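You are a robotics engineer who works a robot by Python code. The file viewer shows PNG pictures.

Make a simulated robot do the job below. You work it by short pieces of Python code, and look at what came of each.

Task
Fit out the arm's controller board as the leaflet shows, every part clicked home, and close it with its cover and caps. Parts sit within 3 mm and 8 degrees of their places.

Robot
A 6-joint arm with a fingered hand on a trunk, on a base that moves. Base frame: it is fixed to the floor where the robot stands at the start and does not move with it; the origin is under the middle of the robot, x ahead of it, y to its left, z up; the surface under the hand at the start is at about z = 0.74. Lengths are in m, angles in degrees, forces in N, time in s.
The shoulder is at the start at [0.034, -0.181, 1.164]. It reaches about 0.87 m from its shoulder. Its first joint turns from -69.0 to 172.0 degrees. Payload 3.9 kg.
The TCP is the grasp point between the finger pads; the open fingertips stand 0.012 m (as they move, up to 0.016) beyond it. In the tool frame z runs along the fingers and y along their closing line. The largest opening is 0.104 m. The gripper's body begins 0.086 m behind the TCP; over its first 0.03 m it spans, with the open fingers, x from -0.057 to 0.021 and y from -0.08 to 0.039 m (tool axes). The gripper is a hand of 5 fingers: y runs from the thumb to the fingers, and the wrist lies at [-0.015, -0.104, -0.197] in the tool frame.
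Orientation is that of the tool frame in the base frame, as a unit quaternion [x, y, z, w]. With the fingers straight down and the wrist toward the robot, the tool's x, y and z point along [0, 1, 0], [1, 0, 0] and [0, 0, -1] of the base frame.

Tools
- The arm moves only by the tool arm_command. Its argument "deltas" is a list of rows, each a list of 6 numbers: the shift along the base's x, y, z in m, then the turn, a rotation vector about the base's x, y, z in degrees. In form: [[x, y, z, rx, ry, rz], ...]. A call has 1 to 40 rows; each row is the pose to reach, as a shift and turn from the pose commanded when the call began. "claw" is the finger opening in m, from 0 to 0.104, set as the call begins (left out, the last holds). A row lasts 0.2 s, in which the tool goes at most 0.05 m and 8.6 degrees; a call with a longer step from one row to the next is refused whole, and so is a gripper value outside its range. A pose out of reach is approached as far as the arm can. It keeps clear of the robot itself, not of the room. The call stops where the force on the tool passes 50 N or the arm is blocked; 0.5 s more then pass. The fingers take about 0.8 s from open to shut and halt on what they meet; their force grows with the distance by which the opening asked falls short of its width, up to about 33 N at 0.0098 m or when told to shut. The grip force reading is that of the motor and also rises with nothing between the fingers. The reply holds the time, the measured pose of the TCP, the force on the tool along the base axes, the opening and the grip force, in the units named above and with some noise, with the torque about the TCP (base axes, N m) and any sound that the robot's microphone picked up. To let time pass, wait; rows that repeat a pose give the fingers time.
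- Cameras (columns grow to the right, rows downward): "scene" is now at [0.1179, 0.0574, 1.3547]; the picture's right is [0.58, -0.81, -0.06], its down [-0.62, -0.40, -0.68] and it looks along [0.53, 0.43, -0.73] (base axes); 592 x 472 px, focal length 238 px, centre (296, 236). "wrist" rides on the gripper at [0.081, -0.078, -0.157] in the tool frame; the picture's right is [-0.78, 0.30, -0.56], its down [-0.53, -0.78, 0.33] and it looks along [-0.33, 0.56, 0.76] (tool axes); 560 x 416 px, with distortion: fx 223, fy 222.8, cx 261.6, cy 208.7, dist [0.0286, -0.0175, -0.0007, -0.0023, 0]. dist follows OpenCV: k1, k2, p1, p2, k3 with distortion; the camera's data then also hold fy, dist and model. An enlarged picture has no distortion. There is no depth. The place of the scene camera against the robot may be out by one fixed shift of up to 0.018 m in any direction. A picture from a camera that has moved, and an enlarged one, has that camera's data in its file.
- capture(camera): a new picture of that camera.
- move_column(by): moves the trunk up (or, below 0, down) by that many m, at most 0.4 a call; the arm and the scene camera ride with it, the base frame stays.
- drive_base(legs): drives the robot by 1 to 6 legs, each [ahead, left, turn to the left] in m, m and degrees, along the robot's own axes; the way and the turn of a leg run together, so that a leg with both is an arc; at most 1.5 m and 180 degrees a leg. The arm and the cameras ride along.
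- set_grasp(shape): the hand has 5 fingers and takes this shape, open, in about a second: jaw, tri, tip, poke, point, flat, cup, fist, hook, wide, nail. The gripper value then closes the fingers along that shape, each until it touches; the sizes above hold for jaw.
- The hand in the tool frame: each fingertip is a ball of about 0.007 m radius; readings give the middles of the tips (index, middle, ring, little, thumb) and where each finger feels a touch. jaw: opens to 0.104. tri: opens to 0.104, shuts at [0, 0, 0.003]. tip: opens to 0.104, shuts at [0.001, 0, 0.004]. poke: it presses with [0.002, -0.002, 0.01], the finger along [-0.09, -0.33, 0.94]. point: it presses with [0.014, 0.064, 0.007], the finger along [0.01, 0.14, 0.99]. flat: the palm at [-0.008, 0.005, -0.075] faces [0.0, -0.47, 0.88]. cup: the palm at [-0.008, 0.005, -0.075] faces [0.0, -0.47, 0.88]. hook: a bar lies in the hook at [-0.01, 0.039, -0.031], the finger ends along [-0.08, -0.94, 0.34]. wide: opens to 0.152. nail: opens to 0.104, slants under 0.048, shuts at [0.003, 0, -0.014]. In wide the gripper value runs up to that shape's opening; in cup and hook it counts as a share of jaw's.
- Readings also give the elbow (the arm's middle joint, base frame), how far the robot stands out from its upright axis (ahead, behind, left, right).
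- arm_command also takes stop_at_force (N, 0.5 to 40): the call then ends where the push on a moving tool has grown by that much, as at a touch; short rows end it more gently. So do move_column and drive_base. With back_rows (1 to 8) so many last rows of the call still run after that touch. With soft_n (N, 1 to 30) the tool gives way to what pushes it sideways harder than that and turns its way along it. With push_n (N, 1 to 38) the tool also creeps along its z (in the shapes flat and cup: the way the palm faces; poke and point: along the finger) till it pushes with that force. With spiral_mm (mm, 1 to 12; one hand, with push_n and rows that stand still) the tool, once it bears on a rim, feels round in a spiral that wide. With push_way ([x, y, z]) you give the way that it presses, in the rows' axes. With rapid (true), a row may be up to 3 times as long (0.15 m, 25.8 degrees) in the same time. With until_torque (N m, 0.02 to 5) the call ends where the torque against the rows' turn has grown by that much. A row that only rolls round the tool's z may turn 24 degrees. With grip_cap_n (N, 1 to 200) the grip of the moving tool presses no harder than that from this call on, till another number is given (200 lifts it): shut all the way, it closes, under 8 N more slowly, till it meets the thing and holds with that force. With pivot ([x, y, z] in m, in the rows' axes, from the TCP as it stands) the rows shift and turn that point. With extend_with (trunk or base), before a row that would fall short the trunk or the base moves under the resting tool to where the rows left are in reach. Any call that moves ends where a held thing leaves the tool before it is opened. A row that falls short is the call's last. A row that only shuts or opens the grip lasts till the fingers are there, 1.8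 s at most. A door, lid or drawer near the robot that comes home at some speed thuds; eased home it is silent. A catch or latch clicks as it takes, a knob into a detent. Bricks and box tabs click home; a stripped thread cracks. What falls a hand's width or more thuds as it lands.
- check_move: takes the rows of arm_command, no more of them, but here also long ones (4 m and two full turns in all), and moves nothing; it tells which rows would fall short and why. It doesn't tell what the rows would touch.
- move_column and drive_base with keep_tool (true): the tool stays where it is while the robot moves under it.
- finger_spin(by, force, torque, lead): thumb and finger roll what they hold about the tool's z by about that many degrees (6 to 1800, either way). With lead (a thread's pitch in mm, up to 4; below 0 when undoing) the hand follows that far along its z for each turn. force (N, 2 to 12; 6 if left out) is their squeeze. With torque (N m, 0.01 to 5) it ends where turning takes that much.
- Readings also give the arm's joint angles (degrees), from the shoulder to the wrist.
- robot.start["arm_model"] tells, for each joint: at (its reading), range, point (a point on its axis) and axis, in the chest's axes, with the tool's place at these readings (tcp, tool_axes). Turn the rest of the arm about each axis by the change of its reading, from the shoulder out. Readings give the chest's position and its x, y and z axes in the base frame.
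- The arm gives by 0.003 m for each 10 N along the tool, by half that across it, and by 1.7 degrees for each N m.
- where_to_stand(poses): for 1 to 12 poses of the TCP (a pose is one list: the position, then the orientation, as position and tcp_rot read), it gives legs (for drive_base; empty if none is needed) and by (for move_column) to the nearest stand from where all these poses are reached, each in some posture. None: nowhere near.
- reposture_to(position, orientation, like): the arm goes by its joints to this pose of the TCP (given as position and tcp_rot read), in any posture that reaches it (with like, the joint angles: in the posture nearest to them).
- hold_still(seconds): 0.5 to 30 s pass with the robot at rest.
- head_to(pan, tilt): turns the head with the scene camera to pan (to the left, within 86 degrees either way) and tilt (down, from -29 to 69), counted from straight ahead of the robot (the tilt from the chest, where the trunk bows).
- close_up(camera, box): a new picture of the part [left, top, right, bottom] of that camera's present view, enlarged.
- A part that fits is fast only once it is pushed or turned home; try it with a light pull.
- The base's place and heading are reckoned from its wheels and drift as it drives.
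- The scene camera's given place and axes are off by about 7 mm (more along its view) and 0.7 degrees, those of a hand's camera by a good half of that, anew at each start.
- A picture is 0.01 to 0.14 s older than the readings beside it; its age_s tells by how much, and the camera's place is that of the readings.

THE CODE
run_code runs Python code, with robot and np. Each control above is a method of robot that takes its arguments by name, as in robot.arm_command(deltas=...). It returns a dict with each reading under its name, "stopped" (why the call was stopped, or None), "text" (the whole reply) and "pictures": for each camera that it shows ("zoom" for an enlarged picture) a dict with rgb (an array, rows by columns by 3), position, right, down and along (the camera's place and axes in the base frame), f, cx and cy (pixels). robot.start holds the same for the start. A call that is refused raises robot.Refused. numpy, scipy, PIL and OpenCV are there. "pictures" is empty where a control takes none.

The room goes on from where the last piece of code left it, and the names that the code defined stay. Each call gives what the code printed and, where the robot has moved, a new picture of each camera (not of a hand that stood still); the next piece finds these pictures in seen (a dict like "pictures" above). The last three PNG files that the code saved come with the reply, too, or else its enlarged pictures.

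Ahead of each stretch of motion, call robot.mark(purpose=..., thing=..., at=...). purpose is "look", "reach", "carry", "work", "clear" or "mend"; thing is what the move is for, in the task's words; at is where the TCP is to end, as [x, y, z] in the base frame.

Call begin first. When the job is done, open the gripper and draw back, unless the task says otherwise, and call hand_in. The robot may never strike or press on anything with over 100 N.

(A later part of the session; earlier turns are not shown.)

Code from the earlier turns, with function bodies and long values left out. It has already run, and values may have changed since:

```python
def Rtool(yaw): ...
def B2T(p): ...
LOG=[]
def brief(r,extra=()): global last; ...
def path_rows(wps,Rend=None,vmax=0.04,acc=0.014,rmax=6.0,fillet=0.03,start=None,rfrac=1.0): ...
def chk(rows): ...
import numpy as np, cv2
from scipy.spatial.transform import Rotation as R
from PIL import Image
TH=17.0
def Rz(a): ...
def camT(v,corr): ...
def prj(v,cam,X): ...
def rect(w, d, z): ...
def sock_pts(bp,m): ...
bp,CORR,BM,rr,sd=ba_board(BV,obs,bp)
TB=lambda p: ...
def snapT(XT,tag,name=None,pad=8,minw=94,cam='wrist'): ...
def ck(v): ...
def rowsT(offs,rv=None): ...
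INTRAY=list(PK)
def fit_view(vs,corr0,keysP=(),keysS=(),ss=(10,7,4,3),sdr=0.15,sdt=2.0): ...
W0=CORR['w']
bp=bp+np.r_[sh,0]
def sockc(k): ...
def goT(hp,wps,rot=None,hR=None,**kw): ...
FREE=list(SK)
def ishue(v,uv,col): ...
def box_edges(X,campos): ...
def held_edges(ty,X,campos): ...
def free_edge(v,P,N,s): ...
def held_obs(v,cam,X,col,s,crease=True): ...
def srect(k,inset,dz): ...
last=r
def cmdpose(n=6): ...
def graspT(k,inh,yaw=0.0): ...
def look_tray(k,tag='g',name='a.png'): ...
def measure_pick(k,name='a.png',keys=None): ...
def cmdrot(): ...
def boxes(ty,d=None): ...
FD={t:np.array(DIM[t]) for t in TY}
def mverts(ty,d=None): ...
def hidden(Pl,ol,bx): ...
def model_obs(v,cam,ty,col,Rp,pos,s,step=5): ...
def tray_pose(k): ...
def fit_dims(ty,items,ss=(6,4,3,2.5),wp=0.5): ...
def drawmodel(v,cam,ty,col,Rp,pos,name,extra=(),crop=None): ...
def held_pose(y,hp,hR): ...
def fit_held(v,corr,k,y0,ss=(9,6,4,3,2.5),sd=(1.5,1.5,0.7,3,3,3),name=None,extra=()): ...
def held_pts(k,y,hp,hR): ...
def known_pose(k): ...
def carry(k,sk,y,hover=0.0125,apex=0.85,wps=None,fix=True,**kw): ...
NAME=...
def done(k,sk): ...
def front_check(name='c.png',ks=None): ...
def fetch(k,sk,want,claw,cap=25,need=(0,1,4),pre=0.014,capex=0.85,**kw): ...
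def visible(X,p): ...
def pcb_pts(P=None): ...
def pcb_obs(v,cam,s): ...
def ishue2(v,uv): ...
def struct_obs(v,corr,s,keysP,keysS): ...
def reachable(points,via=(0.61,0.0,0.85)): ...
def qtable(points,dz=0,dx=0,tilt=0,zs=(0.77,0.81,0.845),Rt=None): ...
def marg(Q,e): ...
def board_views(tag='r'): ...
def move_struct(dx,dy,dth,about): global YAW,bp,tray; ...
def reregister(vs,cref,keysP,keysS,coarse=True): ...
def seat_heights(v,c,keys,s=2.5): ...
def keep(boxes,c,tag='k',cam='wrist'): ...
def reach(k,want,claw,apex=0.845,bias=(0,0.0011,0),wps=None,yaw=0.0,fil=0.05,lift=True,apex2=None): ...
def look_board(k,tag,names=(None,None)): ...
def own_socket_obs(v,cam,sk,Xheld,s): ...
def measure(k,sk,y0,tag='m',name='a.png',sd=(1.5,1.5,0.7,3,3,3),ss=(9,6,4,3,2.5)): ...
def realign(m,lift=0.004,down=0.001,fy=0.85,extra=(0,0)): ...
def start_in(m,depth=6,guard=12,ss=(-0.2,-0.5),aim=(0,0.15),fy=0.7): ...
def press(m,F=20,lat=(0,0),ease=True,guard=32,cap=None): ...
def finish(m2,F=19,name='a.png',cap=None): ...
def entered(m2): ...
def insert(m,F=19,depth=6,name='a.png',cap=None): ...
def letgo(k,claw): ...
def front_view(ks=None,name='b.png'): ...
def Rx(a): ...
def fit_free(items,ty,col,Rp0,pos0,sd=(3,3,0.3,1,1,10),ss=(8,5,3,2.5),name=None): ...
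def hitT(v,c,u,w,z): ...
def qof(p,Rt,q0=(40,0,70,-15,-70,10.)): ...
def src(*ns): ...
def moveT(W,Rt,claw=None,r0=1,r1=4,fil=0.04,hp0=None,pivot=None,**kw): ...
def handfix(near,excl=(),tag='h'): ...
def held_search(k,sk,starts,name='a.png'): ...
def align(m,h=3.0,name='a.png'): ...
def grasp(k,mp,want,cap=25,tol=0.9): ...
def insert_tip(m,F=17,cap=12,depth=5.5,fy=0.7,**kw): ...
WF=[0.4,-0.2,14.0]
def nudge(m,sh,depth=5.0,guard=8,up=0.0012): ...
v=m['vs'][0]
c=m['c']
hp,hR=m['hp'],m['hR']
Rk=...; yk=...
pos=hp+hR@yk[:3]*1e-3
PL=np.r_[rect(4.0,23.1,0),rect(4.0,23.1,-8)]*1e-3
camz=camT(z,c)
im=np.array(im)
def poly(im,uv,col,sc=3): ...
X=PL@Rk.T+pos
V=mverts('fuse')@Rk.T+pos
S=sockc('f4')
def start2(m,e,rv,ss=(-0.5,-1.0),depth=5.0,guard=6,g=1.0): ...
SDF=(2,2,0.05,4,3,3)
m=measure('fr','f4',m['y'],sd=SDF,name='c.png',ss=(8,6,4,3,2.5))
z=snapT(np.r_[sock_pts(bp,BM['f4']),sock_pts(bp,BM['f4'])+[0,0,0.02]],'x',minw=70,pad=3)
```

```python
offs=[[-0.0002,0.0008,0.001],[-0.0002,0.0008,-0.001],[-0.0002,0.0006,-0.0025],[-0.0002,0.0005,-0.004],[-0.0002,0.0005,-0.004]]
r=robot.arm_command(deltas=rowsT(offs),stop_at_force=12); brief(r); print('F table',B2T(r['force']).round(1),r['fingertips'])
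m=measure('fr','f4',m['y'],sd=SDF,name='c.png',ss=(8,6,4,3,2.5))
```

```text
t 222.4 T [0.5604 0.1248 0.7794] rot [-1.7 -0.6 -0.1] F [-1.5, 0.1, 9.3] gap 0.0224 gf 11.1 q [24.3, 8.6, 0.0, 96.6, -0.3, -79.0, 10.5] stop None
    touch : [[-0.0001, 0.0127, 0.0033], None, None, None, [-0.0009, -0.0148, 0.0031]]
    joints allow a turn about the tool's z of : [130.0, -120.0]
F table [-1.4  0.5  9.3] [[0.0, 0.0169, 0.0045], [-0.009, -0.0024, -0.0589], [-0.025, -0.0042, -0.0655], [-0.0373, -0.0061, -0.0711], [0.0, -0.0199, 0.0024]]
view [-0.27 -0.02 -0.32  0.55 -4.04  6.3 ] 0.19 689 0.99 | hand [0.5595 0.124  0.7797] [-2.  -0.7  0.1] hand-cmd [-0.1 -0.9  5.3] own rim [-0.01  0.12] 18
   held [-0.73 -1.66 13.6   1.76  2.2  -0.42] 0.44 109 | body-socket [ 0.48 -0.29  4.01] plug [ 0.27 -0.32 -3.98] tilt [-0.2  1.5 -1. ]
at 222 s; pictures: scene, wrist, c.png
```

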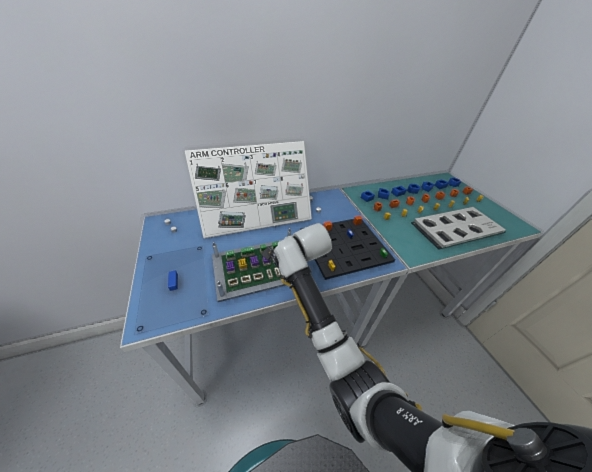

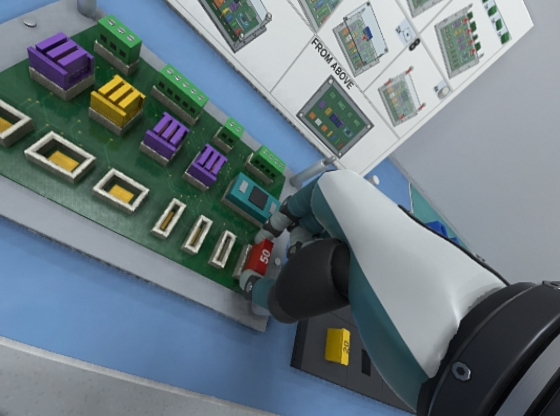

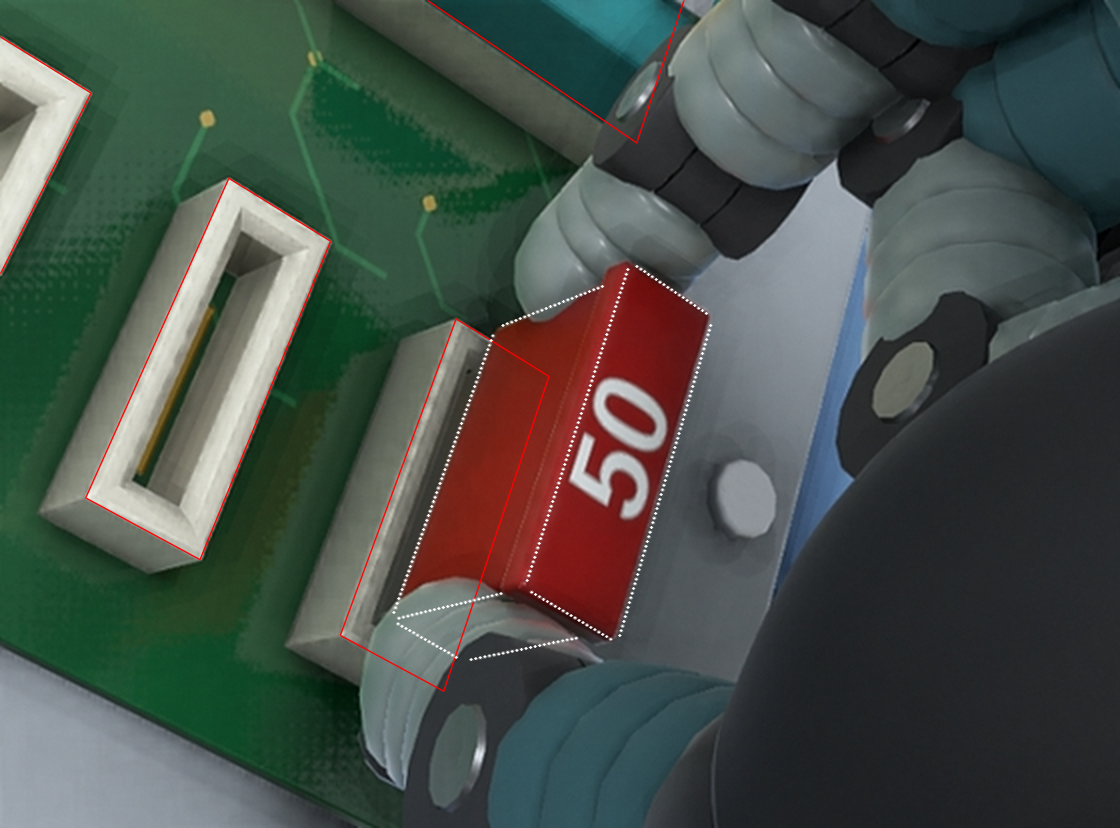

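```python
def finish_f(m2,F=17,cap=13,name='a.png',lat=None):
    k,sk=m2['k'],m2['sk']; Ft=B2T(last['force']); lat=np.clip(Ft[:2]*0.0003,-0.0008,0.0008) if lat is None else lat
    robot.mark(purpose='work',thing=NAME[k]+', press it home',at=[float(x) for x in TB(m2['hp']-m2['err']*1e-3)])
    r=press(m2,F=F,lat=lat,cap=cap); print(r['fingertips']); m3=measure(k,sk,m2['y'],sd=(1.5,1.5,0.4,3,3,3),name=name)
    ok='snap' in str(r.get('heard')) or 'click' in str(r.get('heard'))
    print('HOME' if ok else 'NO SNAP'); return m3,ok
m,ok=finish_f(m)
```

```text
t 224.3 T [0.5609 0.1249 0.7757] rot [-1.8 -0.5 -0.1] F [1.2, 0.7, 1.5] gap 0.0244 gf 12.9 q [24.0, 8.6, 0.0, 96.4, -0.3, -78.6, 10.6] stop None
    touch : [[0.0005, 0.0131, 0.0042], None, None, None, [-0.0011, -0.0147, 0.0031]]
    joints allow a turn about the tool's z of : [140.0, -120.0]
    heard : snap
F table [1.4 0.3 1.5]
[[0.0, 0.0169, 0.0045], [-0.009, -0.0024, -0.0589], [-0.025, -0.0042, -0.0655], [-0.0373, -0.0061, -0.0711], [-0.0005, -0.0195, 0.0025]]
view [-0.33 -0.05 -0.37  0.58 -4.14  4.85] 0.17 679 0.99 | hand [0.5594 0.1238 0.7752] [-2.  -0.5  0.1] hand-cmd [ 0.5 -1.2  0.3] own rim [-0.04  0.14] 16
   held [-1.02 -1.26 13.74  2.63  1.25  1.56] 0.34 110 | body-socket [ 0.73 -0.79 -0.61] plug [ 0.62 -0.7  -8.61] tilt [0.7 0.8 1. ]
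HOME
at 224 s; pictures: scene, wrist, a.png
```

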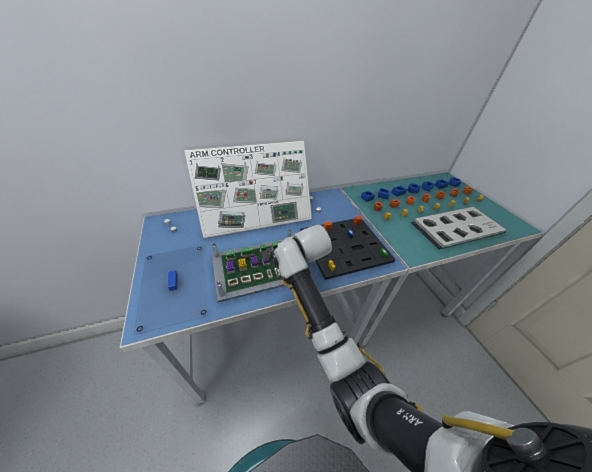

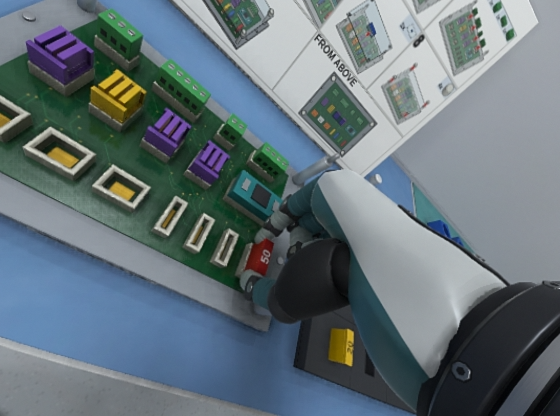

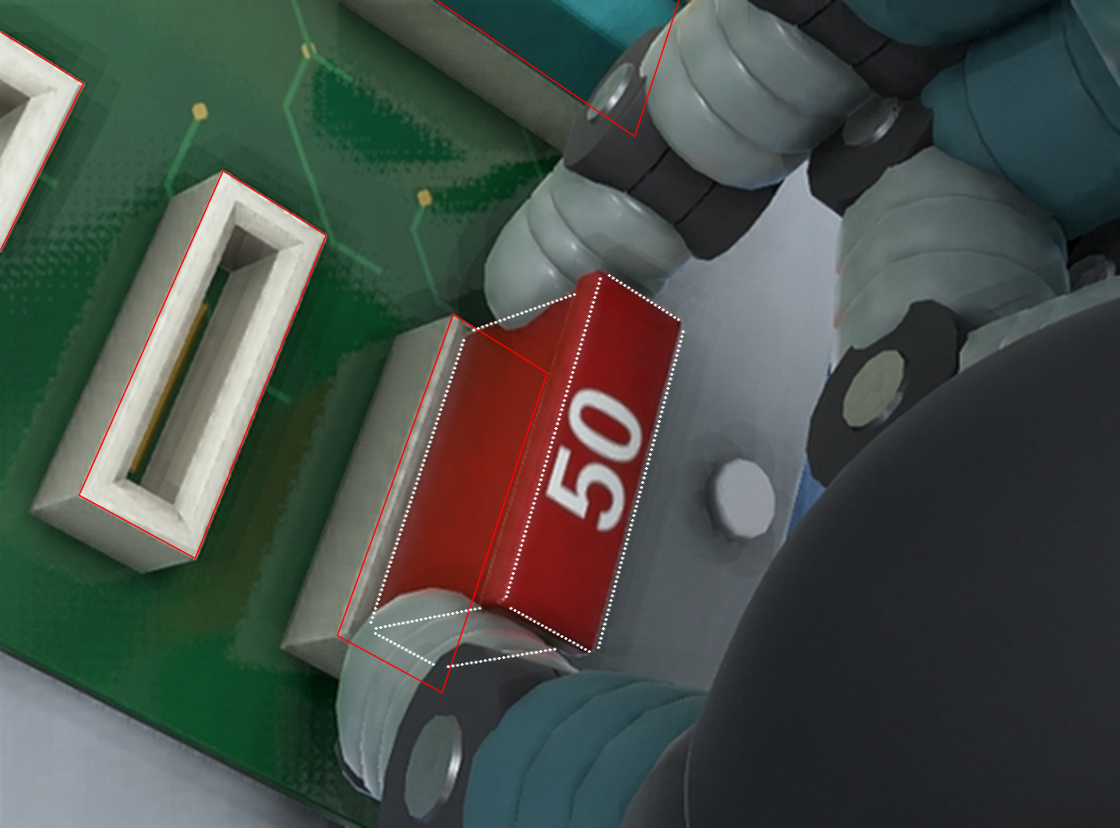

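```python
r=letgo('fr',0.038); done('fr','f4')
assert not last.get('touch') or not any(last['touch'])
vs=look_board('f4','m'); c,e,n,inl=fit_view(vs,W0,[],FREE,ss=(14,9,5,3),sdt=2.5)
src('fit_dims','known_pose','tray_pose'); print(FD['fuse'])
drawmodel(vs[0],camT(vs[0],c),'fuse','red',Rz(bp[3]),sockc('f4')+[0,0,0.0004],'a.png')
VF4=(vs[0],c)
```

```text
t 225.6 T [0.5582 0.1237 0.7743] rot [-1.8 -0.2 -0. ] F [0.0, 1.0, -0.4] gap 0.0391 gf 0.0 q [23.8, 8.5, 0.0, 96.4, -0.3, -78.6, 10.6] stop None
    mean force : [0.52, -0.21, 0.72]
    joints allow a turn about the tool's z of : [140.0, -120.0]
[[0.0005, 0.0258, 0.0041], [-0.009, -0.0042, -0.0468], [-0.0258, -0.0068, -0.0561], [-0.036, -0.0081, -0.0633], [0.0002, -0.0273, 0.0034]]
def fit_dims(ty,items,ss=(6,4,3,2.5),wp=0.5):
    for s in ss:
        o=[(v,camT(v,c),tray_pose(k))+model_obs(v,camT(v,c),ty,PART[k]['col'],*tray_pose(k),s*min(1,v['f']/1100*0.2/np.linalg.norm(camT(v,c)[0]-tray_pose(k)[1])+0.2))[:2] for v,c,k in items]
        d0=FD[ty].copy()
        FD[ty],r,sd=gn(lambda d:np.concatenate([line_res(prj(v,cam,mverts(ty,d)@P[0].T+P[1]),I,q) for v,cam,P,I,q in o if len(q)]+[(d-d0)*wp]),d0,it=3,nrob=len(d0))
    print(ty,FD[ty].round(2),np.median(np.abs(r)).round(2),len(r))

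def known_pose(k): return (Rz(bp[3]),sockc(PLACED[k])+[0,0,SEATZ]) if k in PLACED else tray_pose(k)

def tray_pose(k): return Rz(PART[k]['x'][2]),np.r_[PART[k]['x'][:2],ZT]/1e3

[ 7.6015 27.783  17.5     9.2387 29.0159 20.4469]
at 226 s; pictures: scene, wrist, a.png
```

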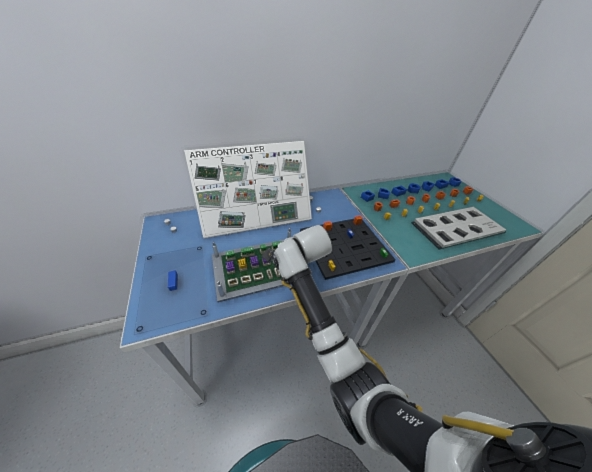

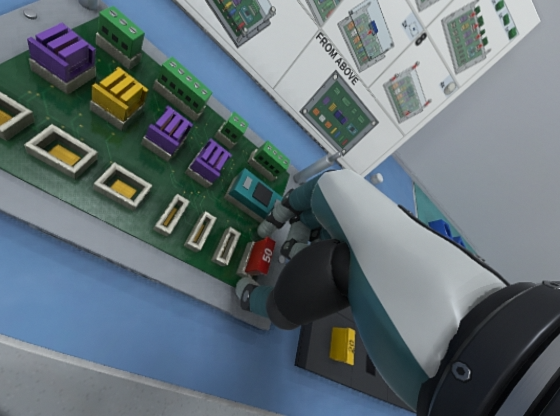

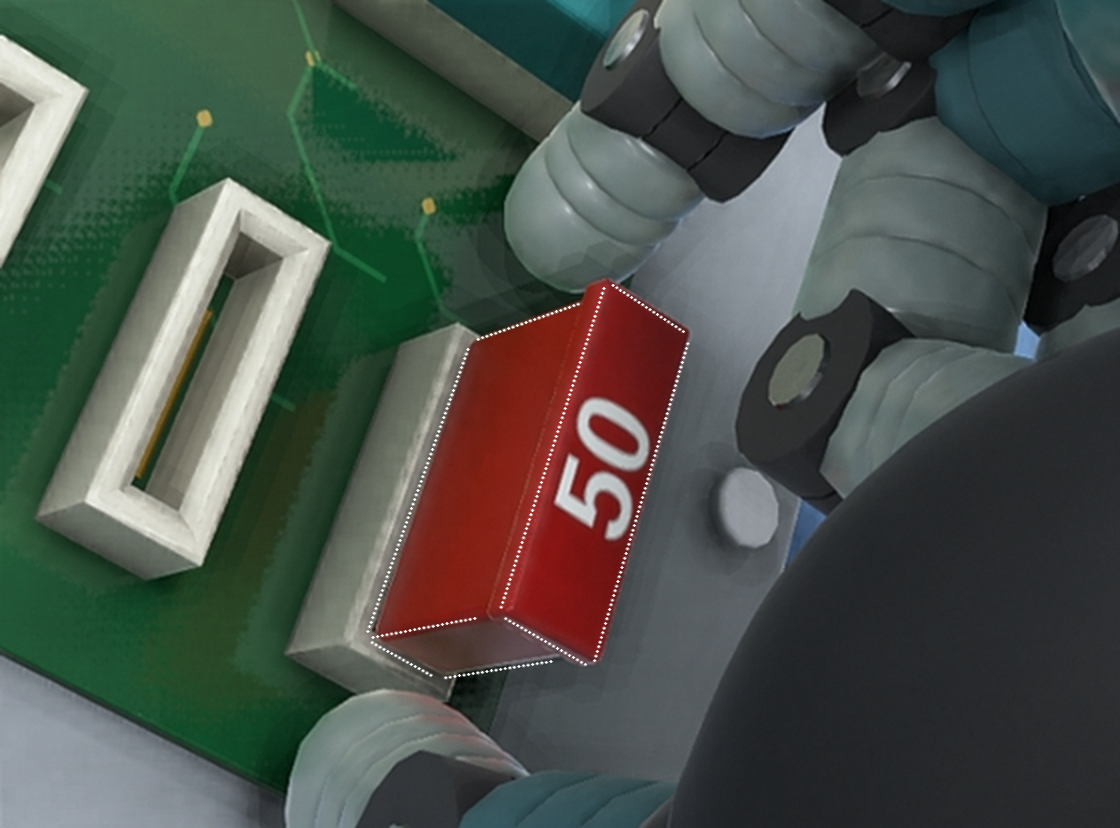

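```python
def carry(k,sk,y,hover=0.0125,apex=0.85,wps=None,fix=True,apex1=None,bias=(0,0,0),fil=0.05,**kw):
    """lift straight, arc over the posts, stop just above the socket with the part upright"""
    Rrel=Rtool(0).T@R.from_rotvec(np.radians(y[3:] if fix else [0,0,0])).as_matrix()
    Rt=Rz(bp[3])@Rrel.T; seat=sockc(sk)-Rt@y[:3]*1e-3
    robot.mark(purpose='carry',thing=NAME[k]+' into its socket',at=[float(x) for x in TB(seat)])
    cp_,_,_=cmdpose(); hR=cmdrot(); seat=seat+np.array(bias)
    W=[np.r_[cp_[:2],apex1 or apex]]+(wps or [])+[np.r_[seat[:2],apex],seat+[0,0,hover]]
    rows=path_rows([TB(w) for w in W],None,start=(TB(cp_),Rz(TH)@hR),fillet=[fil]*len(W),**kw)
    rv=TB(np.degrees(R.from_matrix(Rt@hR.T).as_rotvec())); n=len(rows)
    for i,row in enumerate(rows): row[3:]=[float(x) for x in rv*np.clip((i-2)/(n-6),0,1)]
    c=chk(rows)
    if 'every row' not in c: raise RuntimeError(c)
    if k in INTRAY: INTRAY.remove(k)
    r=robot.arm_command(deltas=rows); brief(r); return r
print(qof(np.array([0.53,-0.197,0.785]),Rtool(0.7),q0=(15,60,85,50,-55,10)),qof(np.array([0.53,-0.19,0.82]),Rtool(0.7),q0=(15,60,85,50,-55,10)))
r=reach('fg',WF,0.040,apex=0.85,apex2=0.82,fil=0.04,wps=[np.array([0.55,0.02,0.85])],bias=(0.0004,0.001,0.016))
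mp=measure_pick('fg',name='c.png')
v=front_view(['f1','f4','mc'],name='b.png')
```

```text
(array([ 10.,  60.,  77.,  60., -52.,  -0.]), np.float64(14.0)) (array([  8.,  66.,  83.,  62., -53.,   5.]), np.float64(10.0))
t 228.6 T [ 0.5299 -0.198   0.7849] rot [-0.3 -0.2  0.7] F [0.4, -0.2, -0.7] gap 0.0406 gf 0.2 q [9.0, 61.0, 0.0, 79.3, 59.4, -51.3, 1.7] stop None
    joints allow a turn about the tool's z of : [120.0, -40.0]
[[0.0, 0.027, 0.0036], [-0.009, -0.0042, -0.0468], [-0.0258, -0.0068, -0.0561], [-0.0366, -0.0076, -0.0621], [0.0006, -0.0281, 0.0029]]
view [-0.31 -0.19 -0.35  2.1  -3.83  6.17] 0.67 466 0.66 | hand [ 0.5304 -0.199   0.784 ] [-0.2 -0.1  0.9] part in tool [ 0.81  0.8  28.91] hand-cmd [-1.2 -1.3 -0.7]
at 229 s; pictures: scene, wrist, c.png, b.png
```

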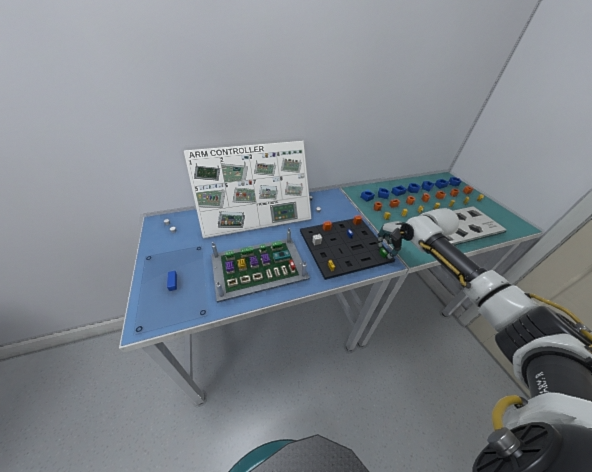

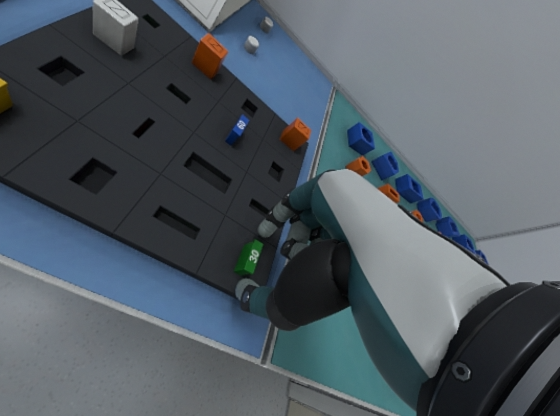

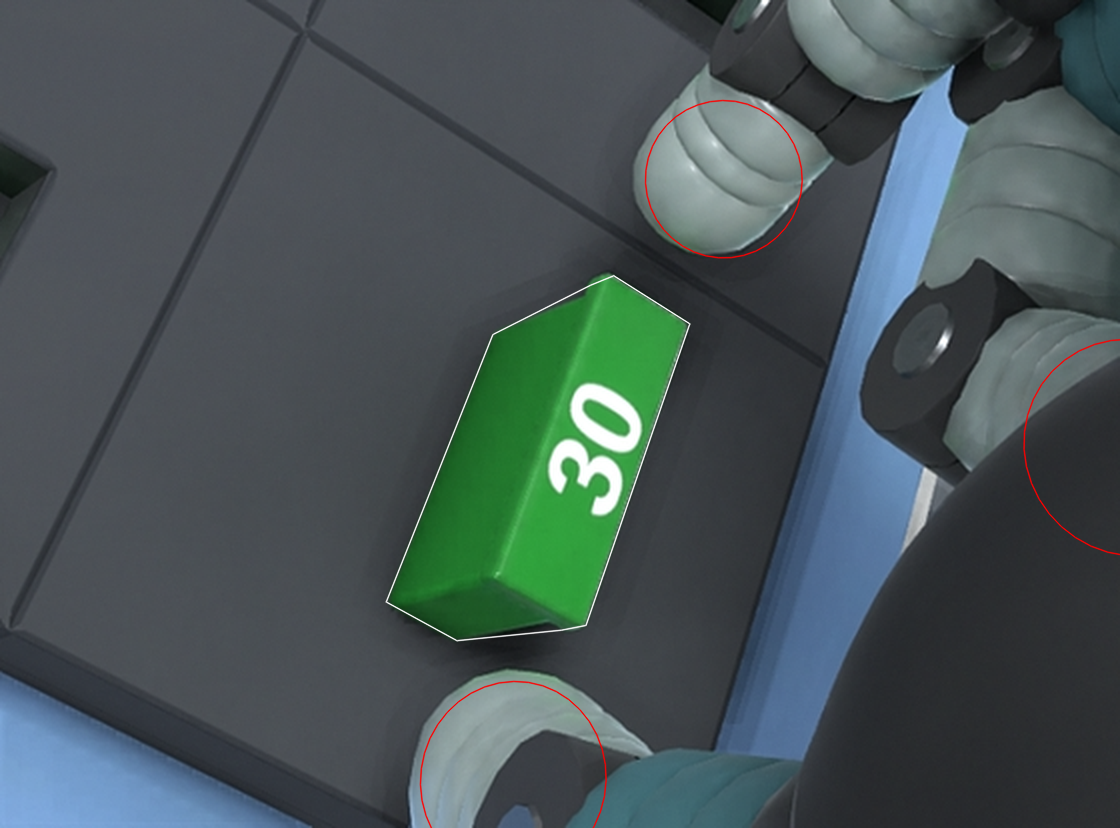

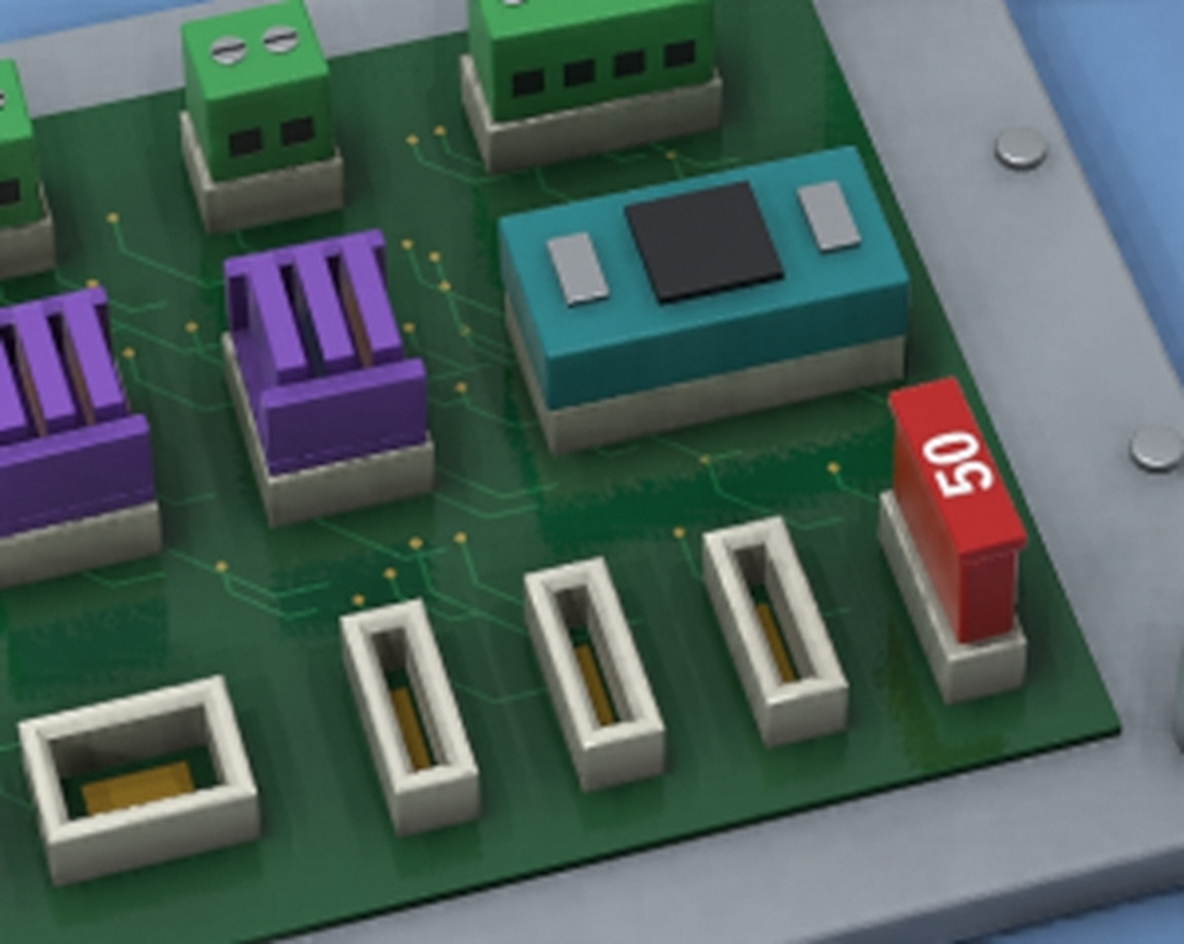

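```python
mg=grasp('fg',mp,[0.4,0.8,14.5],cap=11)
t=last.get('touch'); assert t and t[0] and t[4], t
assert abs(mg['y'][0])<2 and abs(mg['y'][5])<4
y=mg['y']*[1,1,1,0.3,0.5,0.5]
r=carry('fg','f3',y,apex=0.85,apex1=0.822,wps=[np.array([0.55,0.02,0.85])],fil=0.04,bias=(0.0007,0.0006,-0.001)); print(r['fingertips'])
m=measure('fg','f3',mg['y'],sd=SDF,ss=(10,7,5,3,2.5))
```

```text
t 231.6 T [ 0.5318 -0.1973  0.7704] rot [-0.3 -0.2  0.7] F [0.6, -0.5, 0.3] gap 0.0212 gf 10.1 q [10.3, 58.6, 0.0, 77.4, 57.9, -51.1, -0.1] stop None
    mean force : [0.9, 0.26, 0.2]
    touch : [[0.0005, 0.0135, 0.0038], None, None, None, [0.0001, -0.0139, 0.0031]]
    joints allow a turn about the tool's z of : [120.0, -40.0]
[[0.0011, 0.0172, 0.0042], [-0.0078, -0.0024, -0.0572], [-0.025, -0.0058, -0.064], [-0.0357, -0.0067, -0.0688], [-0.0001, -0.019, 0.003]]
view [-0.28 -0.06 -0.3   0.75 -3.54  7.88] 0.84 370 0.59 | hand [ 0.5314 -0.1978  0.7698] [-0.3 -0.2  0.8] part in tool [-0.36 -0.22 14.64] hand-cmd [-0.5 -0.7 -0.9]
   held fit [ 0.08 -1.16 14.63 -0.52  0.35  0.69] diff [ 0.43 -0.93 -0.01 -0.52  0.35  0.85] 0.22 112
t 234.9 T [0.5575 0.1486 0.7873] rot [ 0.3 -0.  -0. ] F [0.0, 0.1, -0.3] gap 0.0208 gf 10.8 q [25.4, 5.9, 0.0, 97.7, -1.0, -81.3, 11.1] stop None
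    touch : [[0.0011, 0.0131, 0.0052], None, None, None, [0.001, -0.0143, 0.003]]
    joints allow a turn about the tool's z of : [120.0, -130.0]
[[0.0011, 0.0172, 0.0042], [-0.0083, -0.0034, -0.0587], [-0.0249, -0.0034, -0.0647], [-0.0365, -0.0049, -0.071], [0.0009, -0.02, 0.0031]]
view [-0.32 -0.02 -0.3   0.61 -3.75  6.08] 0.17 688 0.99 | hand [0.5581 0.1477 0.7873] [ 0.2 -0.1  0.1] hand-cmd [-0.9 -1.  -1. ] own rim [0.06 0.06] 26
   held [ 0.94 -1.69 14.63  1.19 -0.13 -0.98] 0.29 102 | body-socket [-0.8   0.59 10.62] plug [-0.78  0.79  2.63] tilt [ 1.4 -0.2 -1.5]
at 235 s; pictures: scene, wrist, b.png, a.png
```

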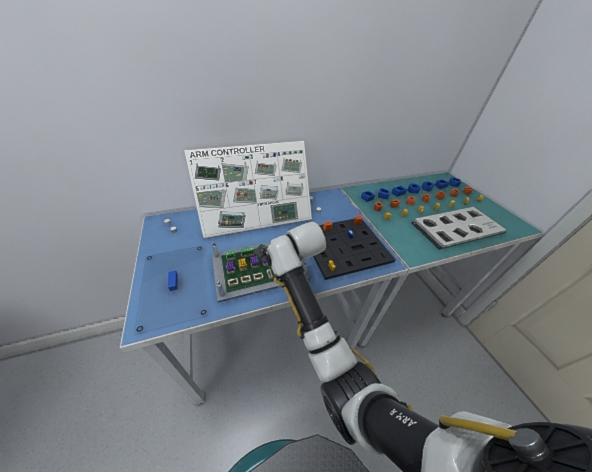

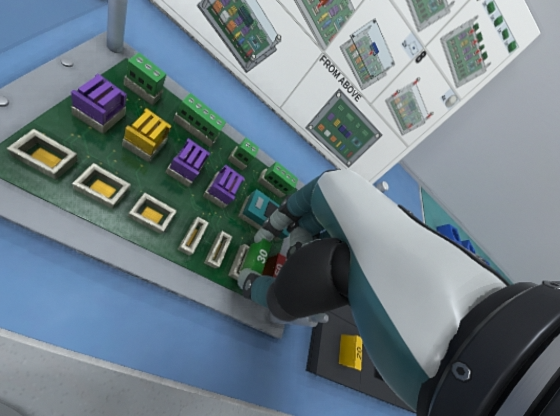

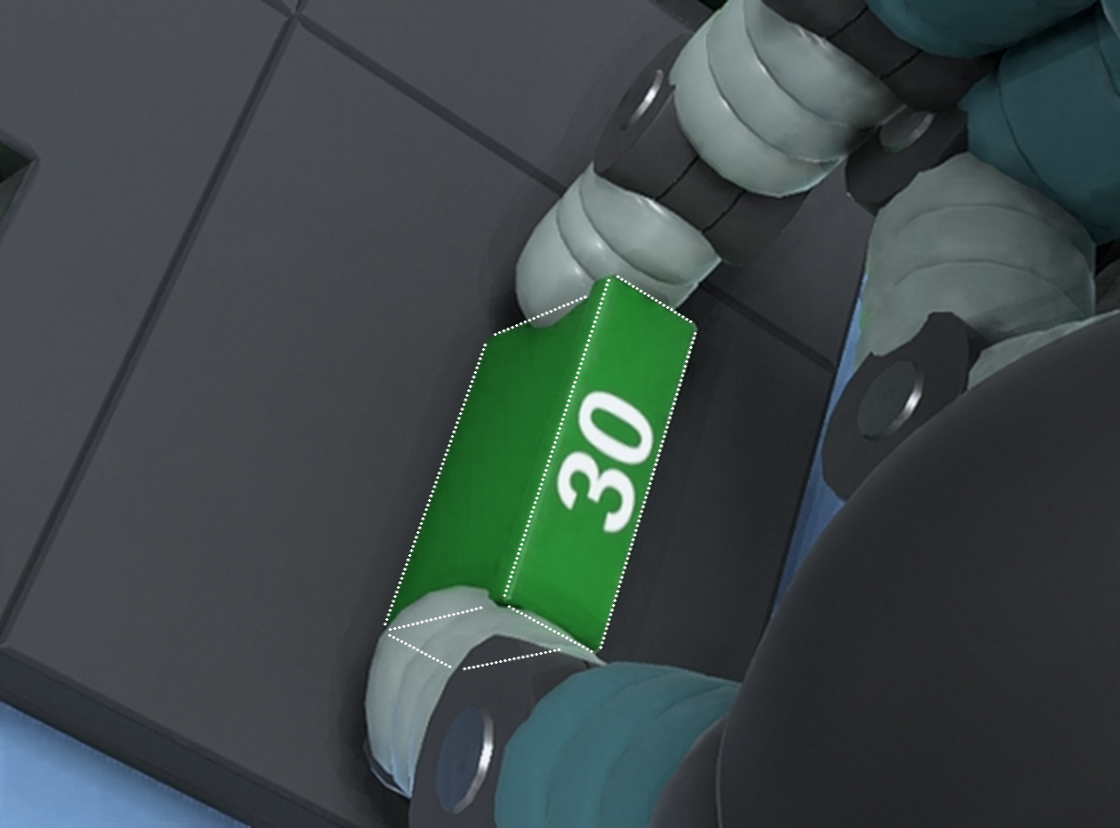

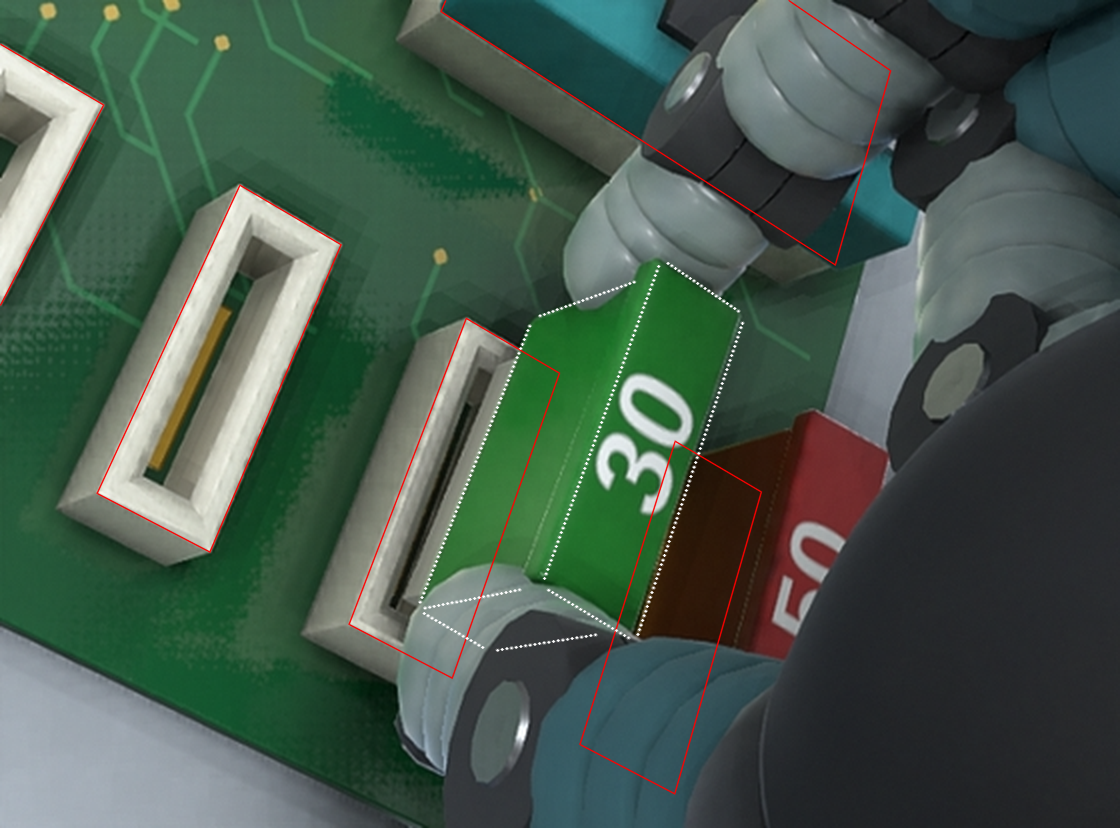

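```python
def insert_fuse(m,aim=(-0.15,0.0),depth=8.0):
    e=np.r_[m['plug'][:2]-np.array(aim),m['plug'][2]]; rv=-m['tilt']*(np.abs(m['tilt'])>1.2)*[0.8,0.8,0.7]
    r=start2(m,e,rv,ss=(-0.5,-1.0),depth=depth,guard=13,g=0.7)
    m2=measure(m['k'],m['sk'],m['y'],sd=SDF,name='c.png',ss=(8,6,4,3,2.5))
    if not (m2['plug'][2]<-1.5 and np.abs(m2['plug'][:2]).max()<0.8 and np.abs(m2['tilt']).max()<3.5): print('NOT ENTERED'); return m2,False
    return finish_f(m2)
m,ok=insert_fuse(m)
```

```text
t 236.3 T [0.5603 0.1485 0.7826] rot [-0.8 -0.5  1. ] F [-2.2, -0.5, 9.6] gap 0.0205 gf 11.7 q [25.3, 5.6, 0.0, 96.5, -1.6, -79.8, 9.7] stop None
    touch : [[0.0009, 0.0138, 0.0041], None, None, None, [0.0001, -0.015, 0.0027]]
    joints allow a turn about the tool's z of : [130.0, -120.0]
F table [-2.3  0.2  9.6] [[0.0008, 0.0173, 0.0035], [-0.0083, -0.0034, -0.0587], [-0.0249, -0.0034, -0.0647], [-0.0365, -0.0049, -0.071], [0.0004, -0.02, 0.0022]]
view [-0.22 -0.01 -0.35  0.59 -3.54  6.19] 0.18 648 0.99 | hand [0.5595 0.1475 0.7829] [-0.8 -0.4  1.1] hand-cmd [ 0.6 -0.7  5.6] own rim [0.02 0.05] 25
   held [ 0.   -1.31 14.63 -1.38 -2.18 -0.93] 0.91 86 | body-socket [ 1.09 -0.8   6.24] plug [ 1.46 -1.1  -1.74] tilt [-2.2 -2.6 -0.5]
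NOT ENTERED
at 236 s; pictures: scene, wrist, c.png
```

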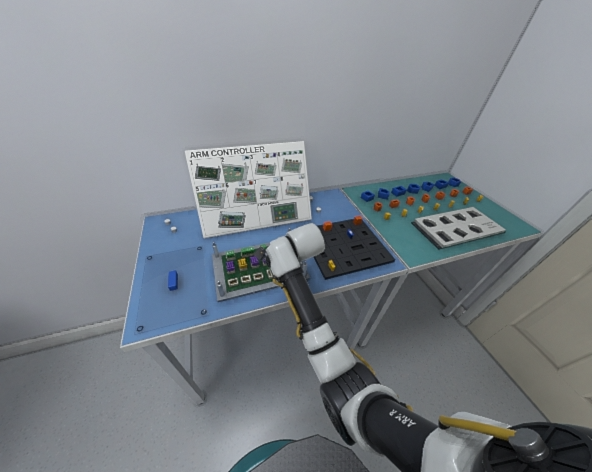

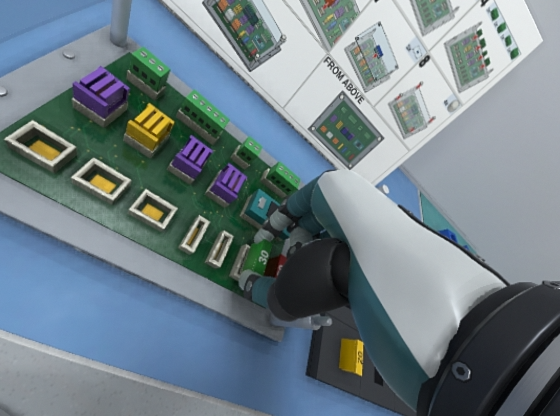

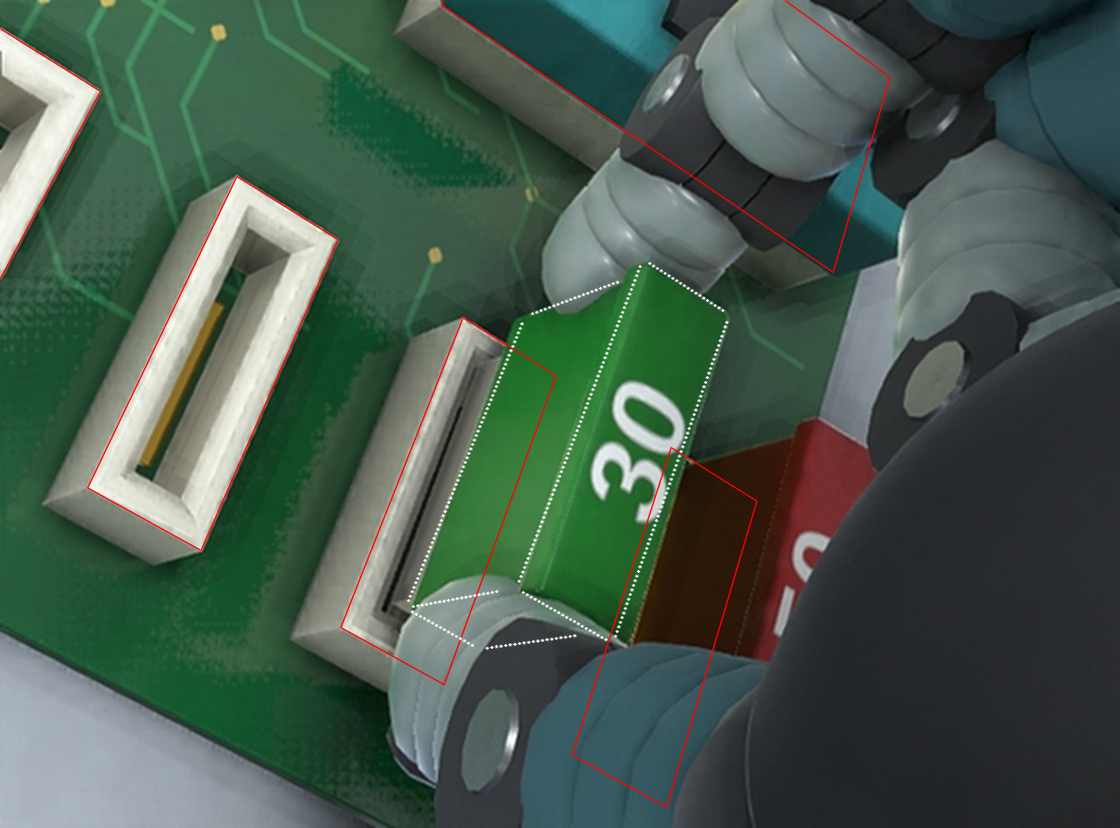

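```python
def plugview(sk,name='a.png'):
    z=snapT(np.r_[sock_pts(bp,BM[sk]),sock_pts(bp,BM[sk])+[0,0,0.02]],'x',minw=70,pad=3)
    Image.fromarray(z['rgb']).resize((1680,1248),Image.BICUBIC).save(name); return z
z=plugview('f3'); print(B2T(last['wrist_torque']))
for x0 in ([0.6,-1.7,13.9,3,0,0],[0.6,-1.7,13.9,5,-1,1]):
    y,e,n,sg=fit_held(m['vs'][0],m['c'],'fg',np.array(x0,float),sd=SDF,ss=(5,4,3,2.5),name='b.png')
    Xh,Rp=held_pts('fg',y,m['hp'],m['hR']); tilt=np.degrees(R.from_matrix(Rp@Rz(-bp[3])).as_rotvec()); plug=m['hp']+m['hR']@y[:3]*1e-3+Rp@[0,0,-0.008]
    print(y.round(2),round(e,2),n,'plug',((plug-sockc('f3'))*1e3).round(2),'tilt',tilt.round(1))
```

```text
[-0.0074  0.0441 -0.02  ]
[ 0.57 -2.11 13.9   2.8  -0.34  1.12] 0.31 102 plug [ 0.38  0.04 -1.04] tilt [ 2.  -0.7  1.6]
[ 0.57 -2.08 13.9   2.81 -0.53  1.23] 0.3 102 plug [ 0.43  0.04 -1.04] tilt [ 2.  -0.9  1.7]
at 236 s; pictures: a.png, b.png
```

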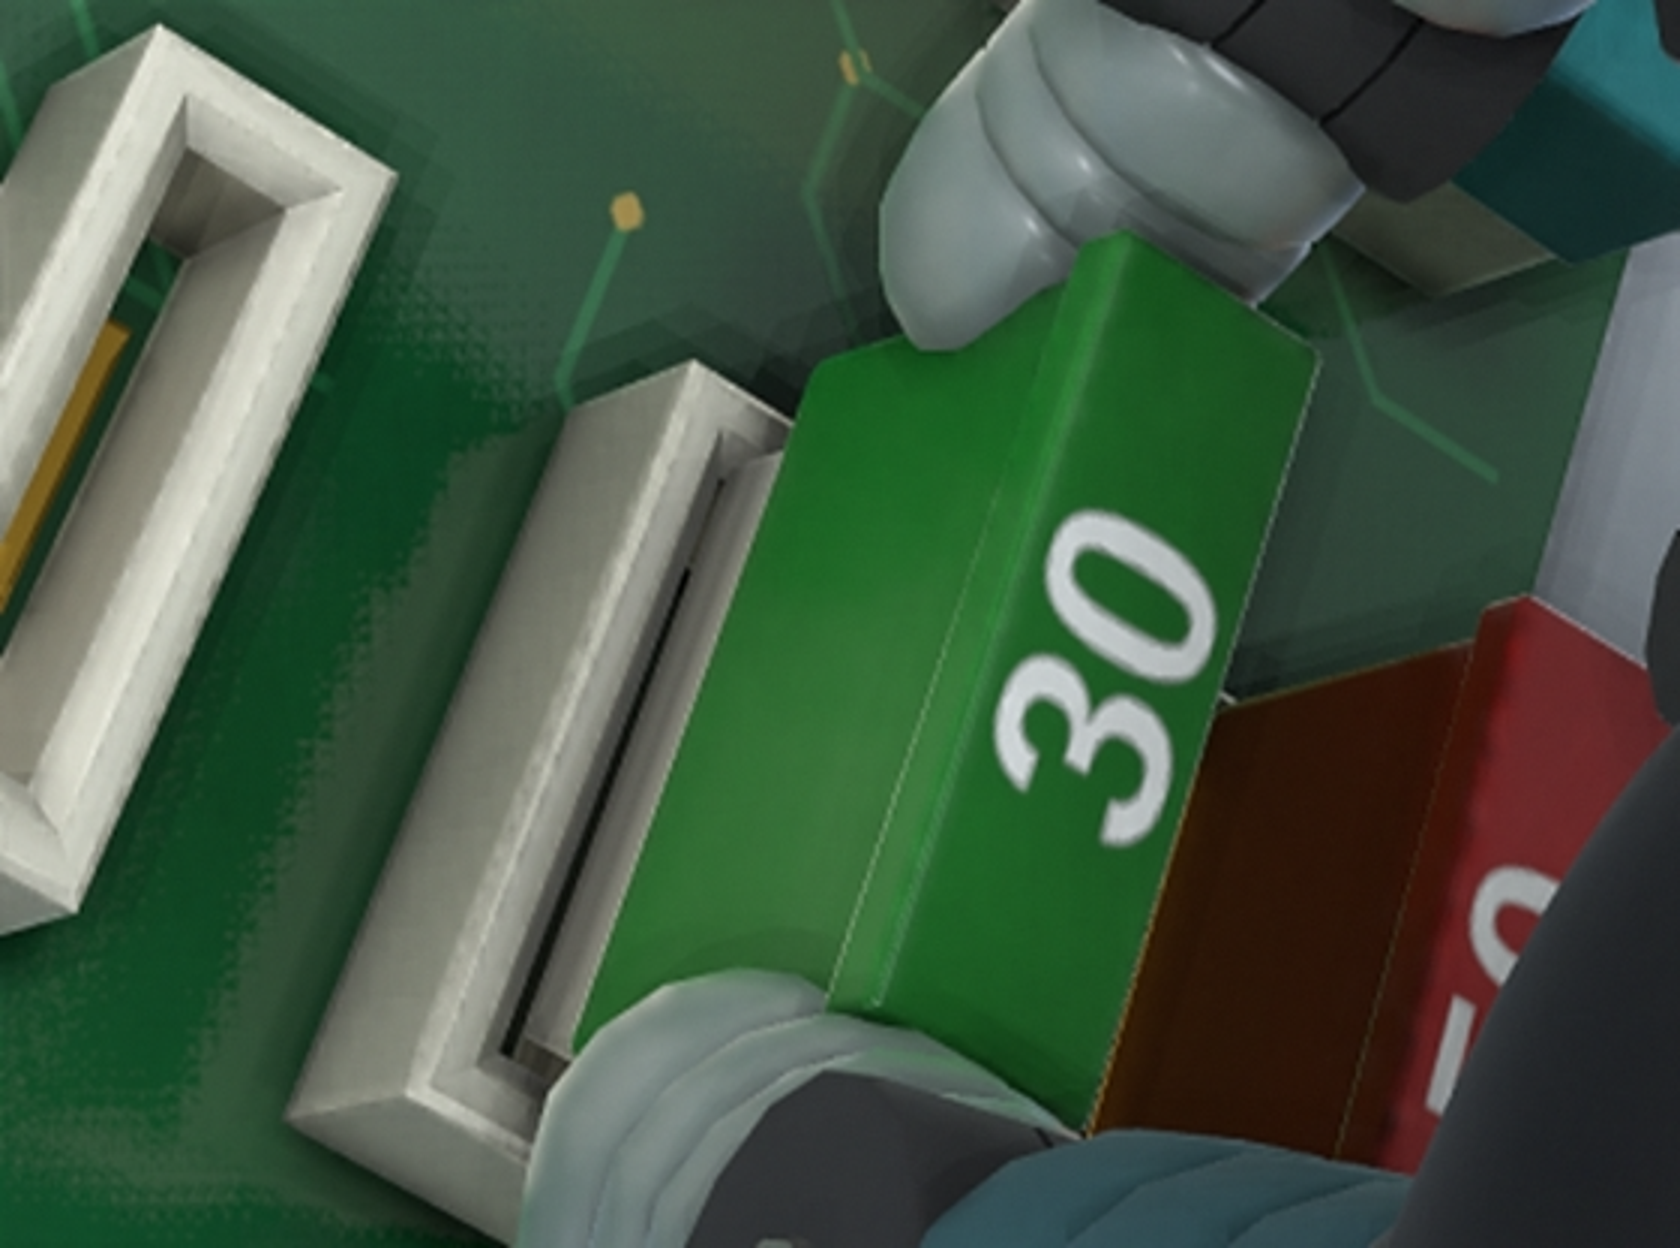

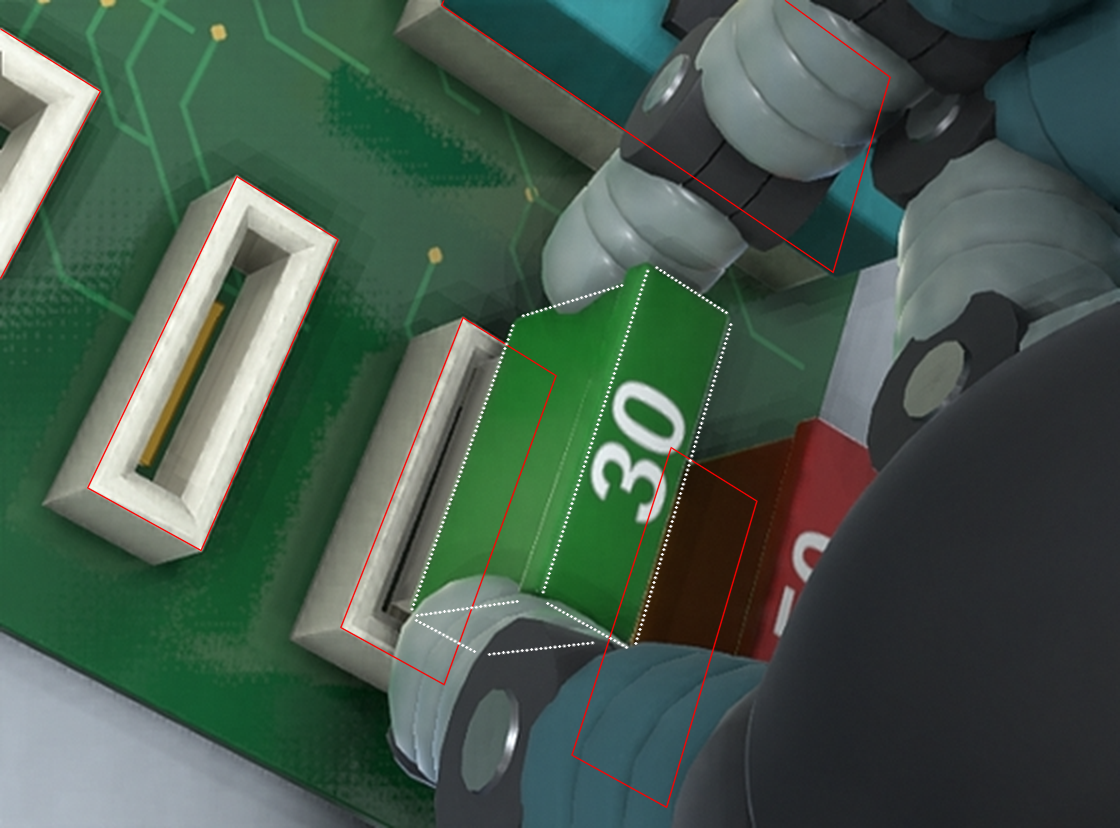

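```python
m['y']=y
offs=np.array([[-1.0,0,2.5],[-2.2,0.2,2.8],[-2.2,0.2,1.2],[-1.9,0.2,-0.8],[-1.7,0.2,-2.2],[-1.7,0.2,-2.2]])*1e-3
r=robot.arm_command(deltas=rowsT(offs)); brief(r); print('F table',B2T(r['force']).round(1),r['fingertips'])
m=measure('fg','f3',m['y'],sd=SDF,name='c.png',ss=(5,4,3,2.5)); z=plugview('f3')
```

```text
t 237.7 T [0.5596 0.1488 0.781 ] rot [-0.7 -0.5  1. ] F [1.1, 0.8, 8.2] gap 0.021 gf 11.5 q [24.8, 5.5, 0.0, 96.9, -1.7, -79.5, 9.7] stop None
    touch : [[0.0011, 0.014, 0.0034], None, None, None, [0.0, -0.014, 0.0025]]
    joints allow a turn about the tool's z of : [140.0, -120.0]
F table [1.3 0.4 8.2] [[0.0009, 0.0176, 0.0042], [-0.0083, -0.0034, -0.0587], [-0.0249, -0.0034, -0.0647], [-0.0365, -0.0049, -0.071], [0.0004, -0.02, 0.0022]]
view [-0.2  -0.   -0.29  1.02 -3.87  6.13] 0.2 661 0.99 | hand [0.5581 0.1476 0.7811] [-0.8 -0.6  1.1] hand-cmd [ 0.4 -0.9  5.8] own rim [0.07 0.09] 22
   held [ 0.41 -0.99 13.9   2.16 -0.49  0.56] 0.34 107 | body-socket [ 0.03 -0.33  5.16] plug [ 0.18 -0.14 -2.84] tilt [ 1.3 -1.1  1. ]
at 238 s; pictures: scene, wrist, c.png, a.png
```

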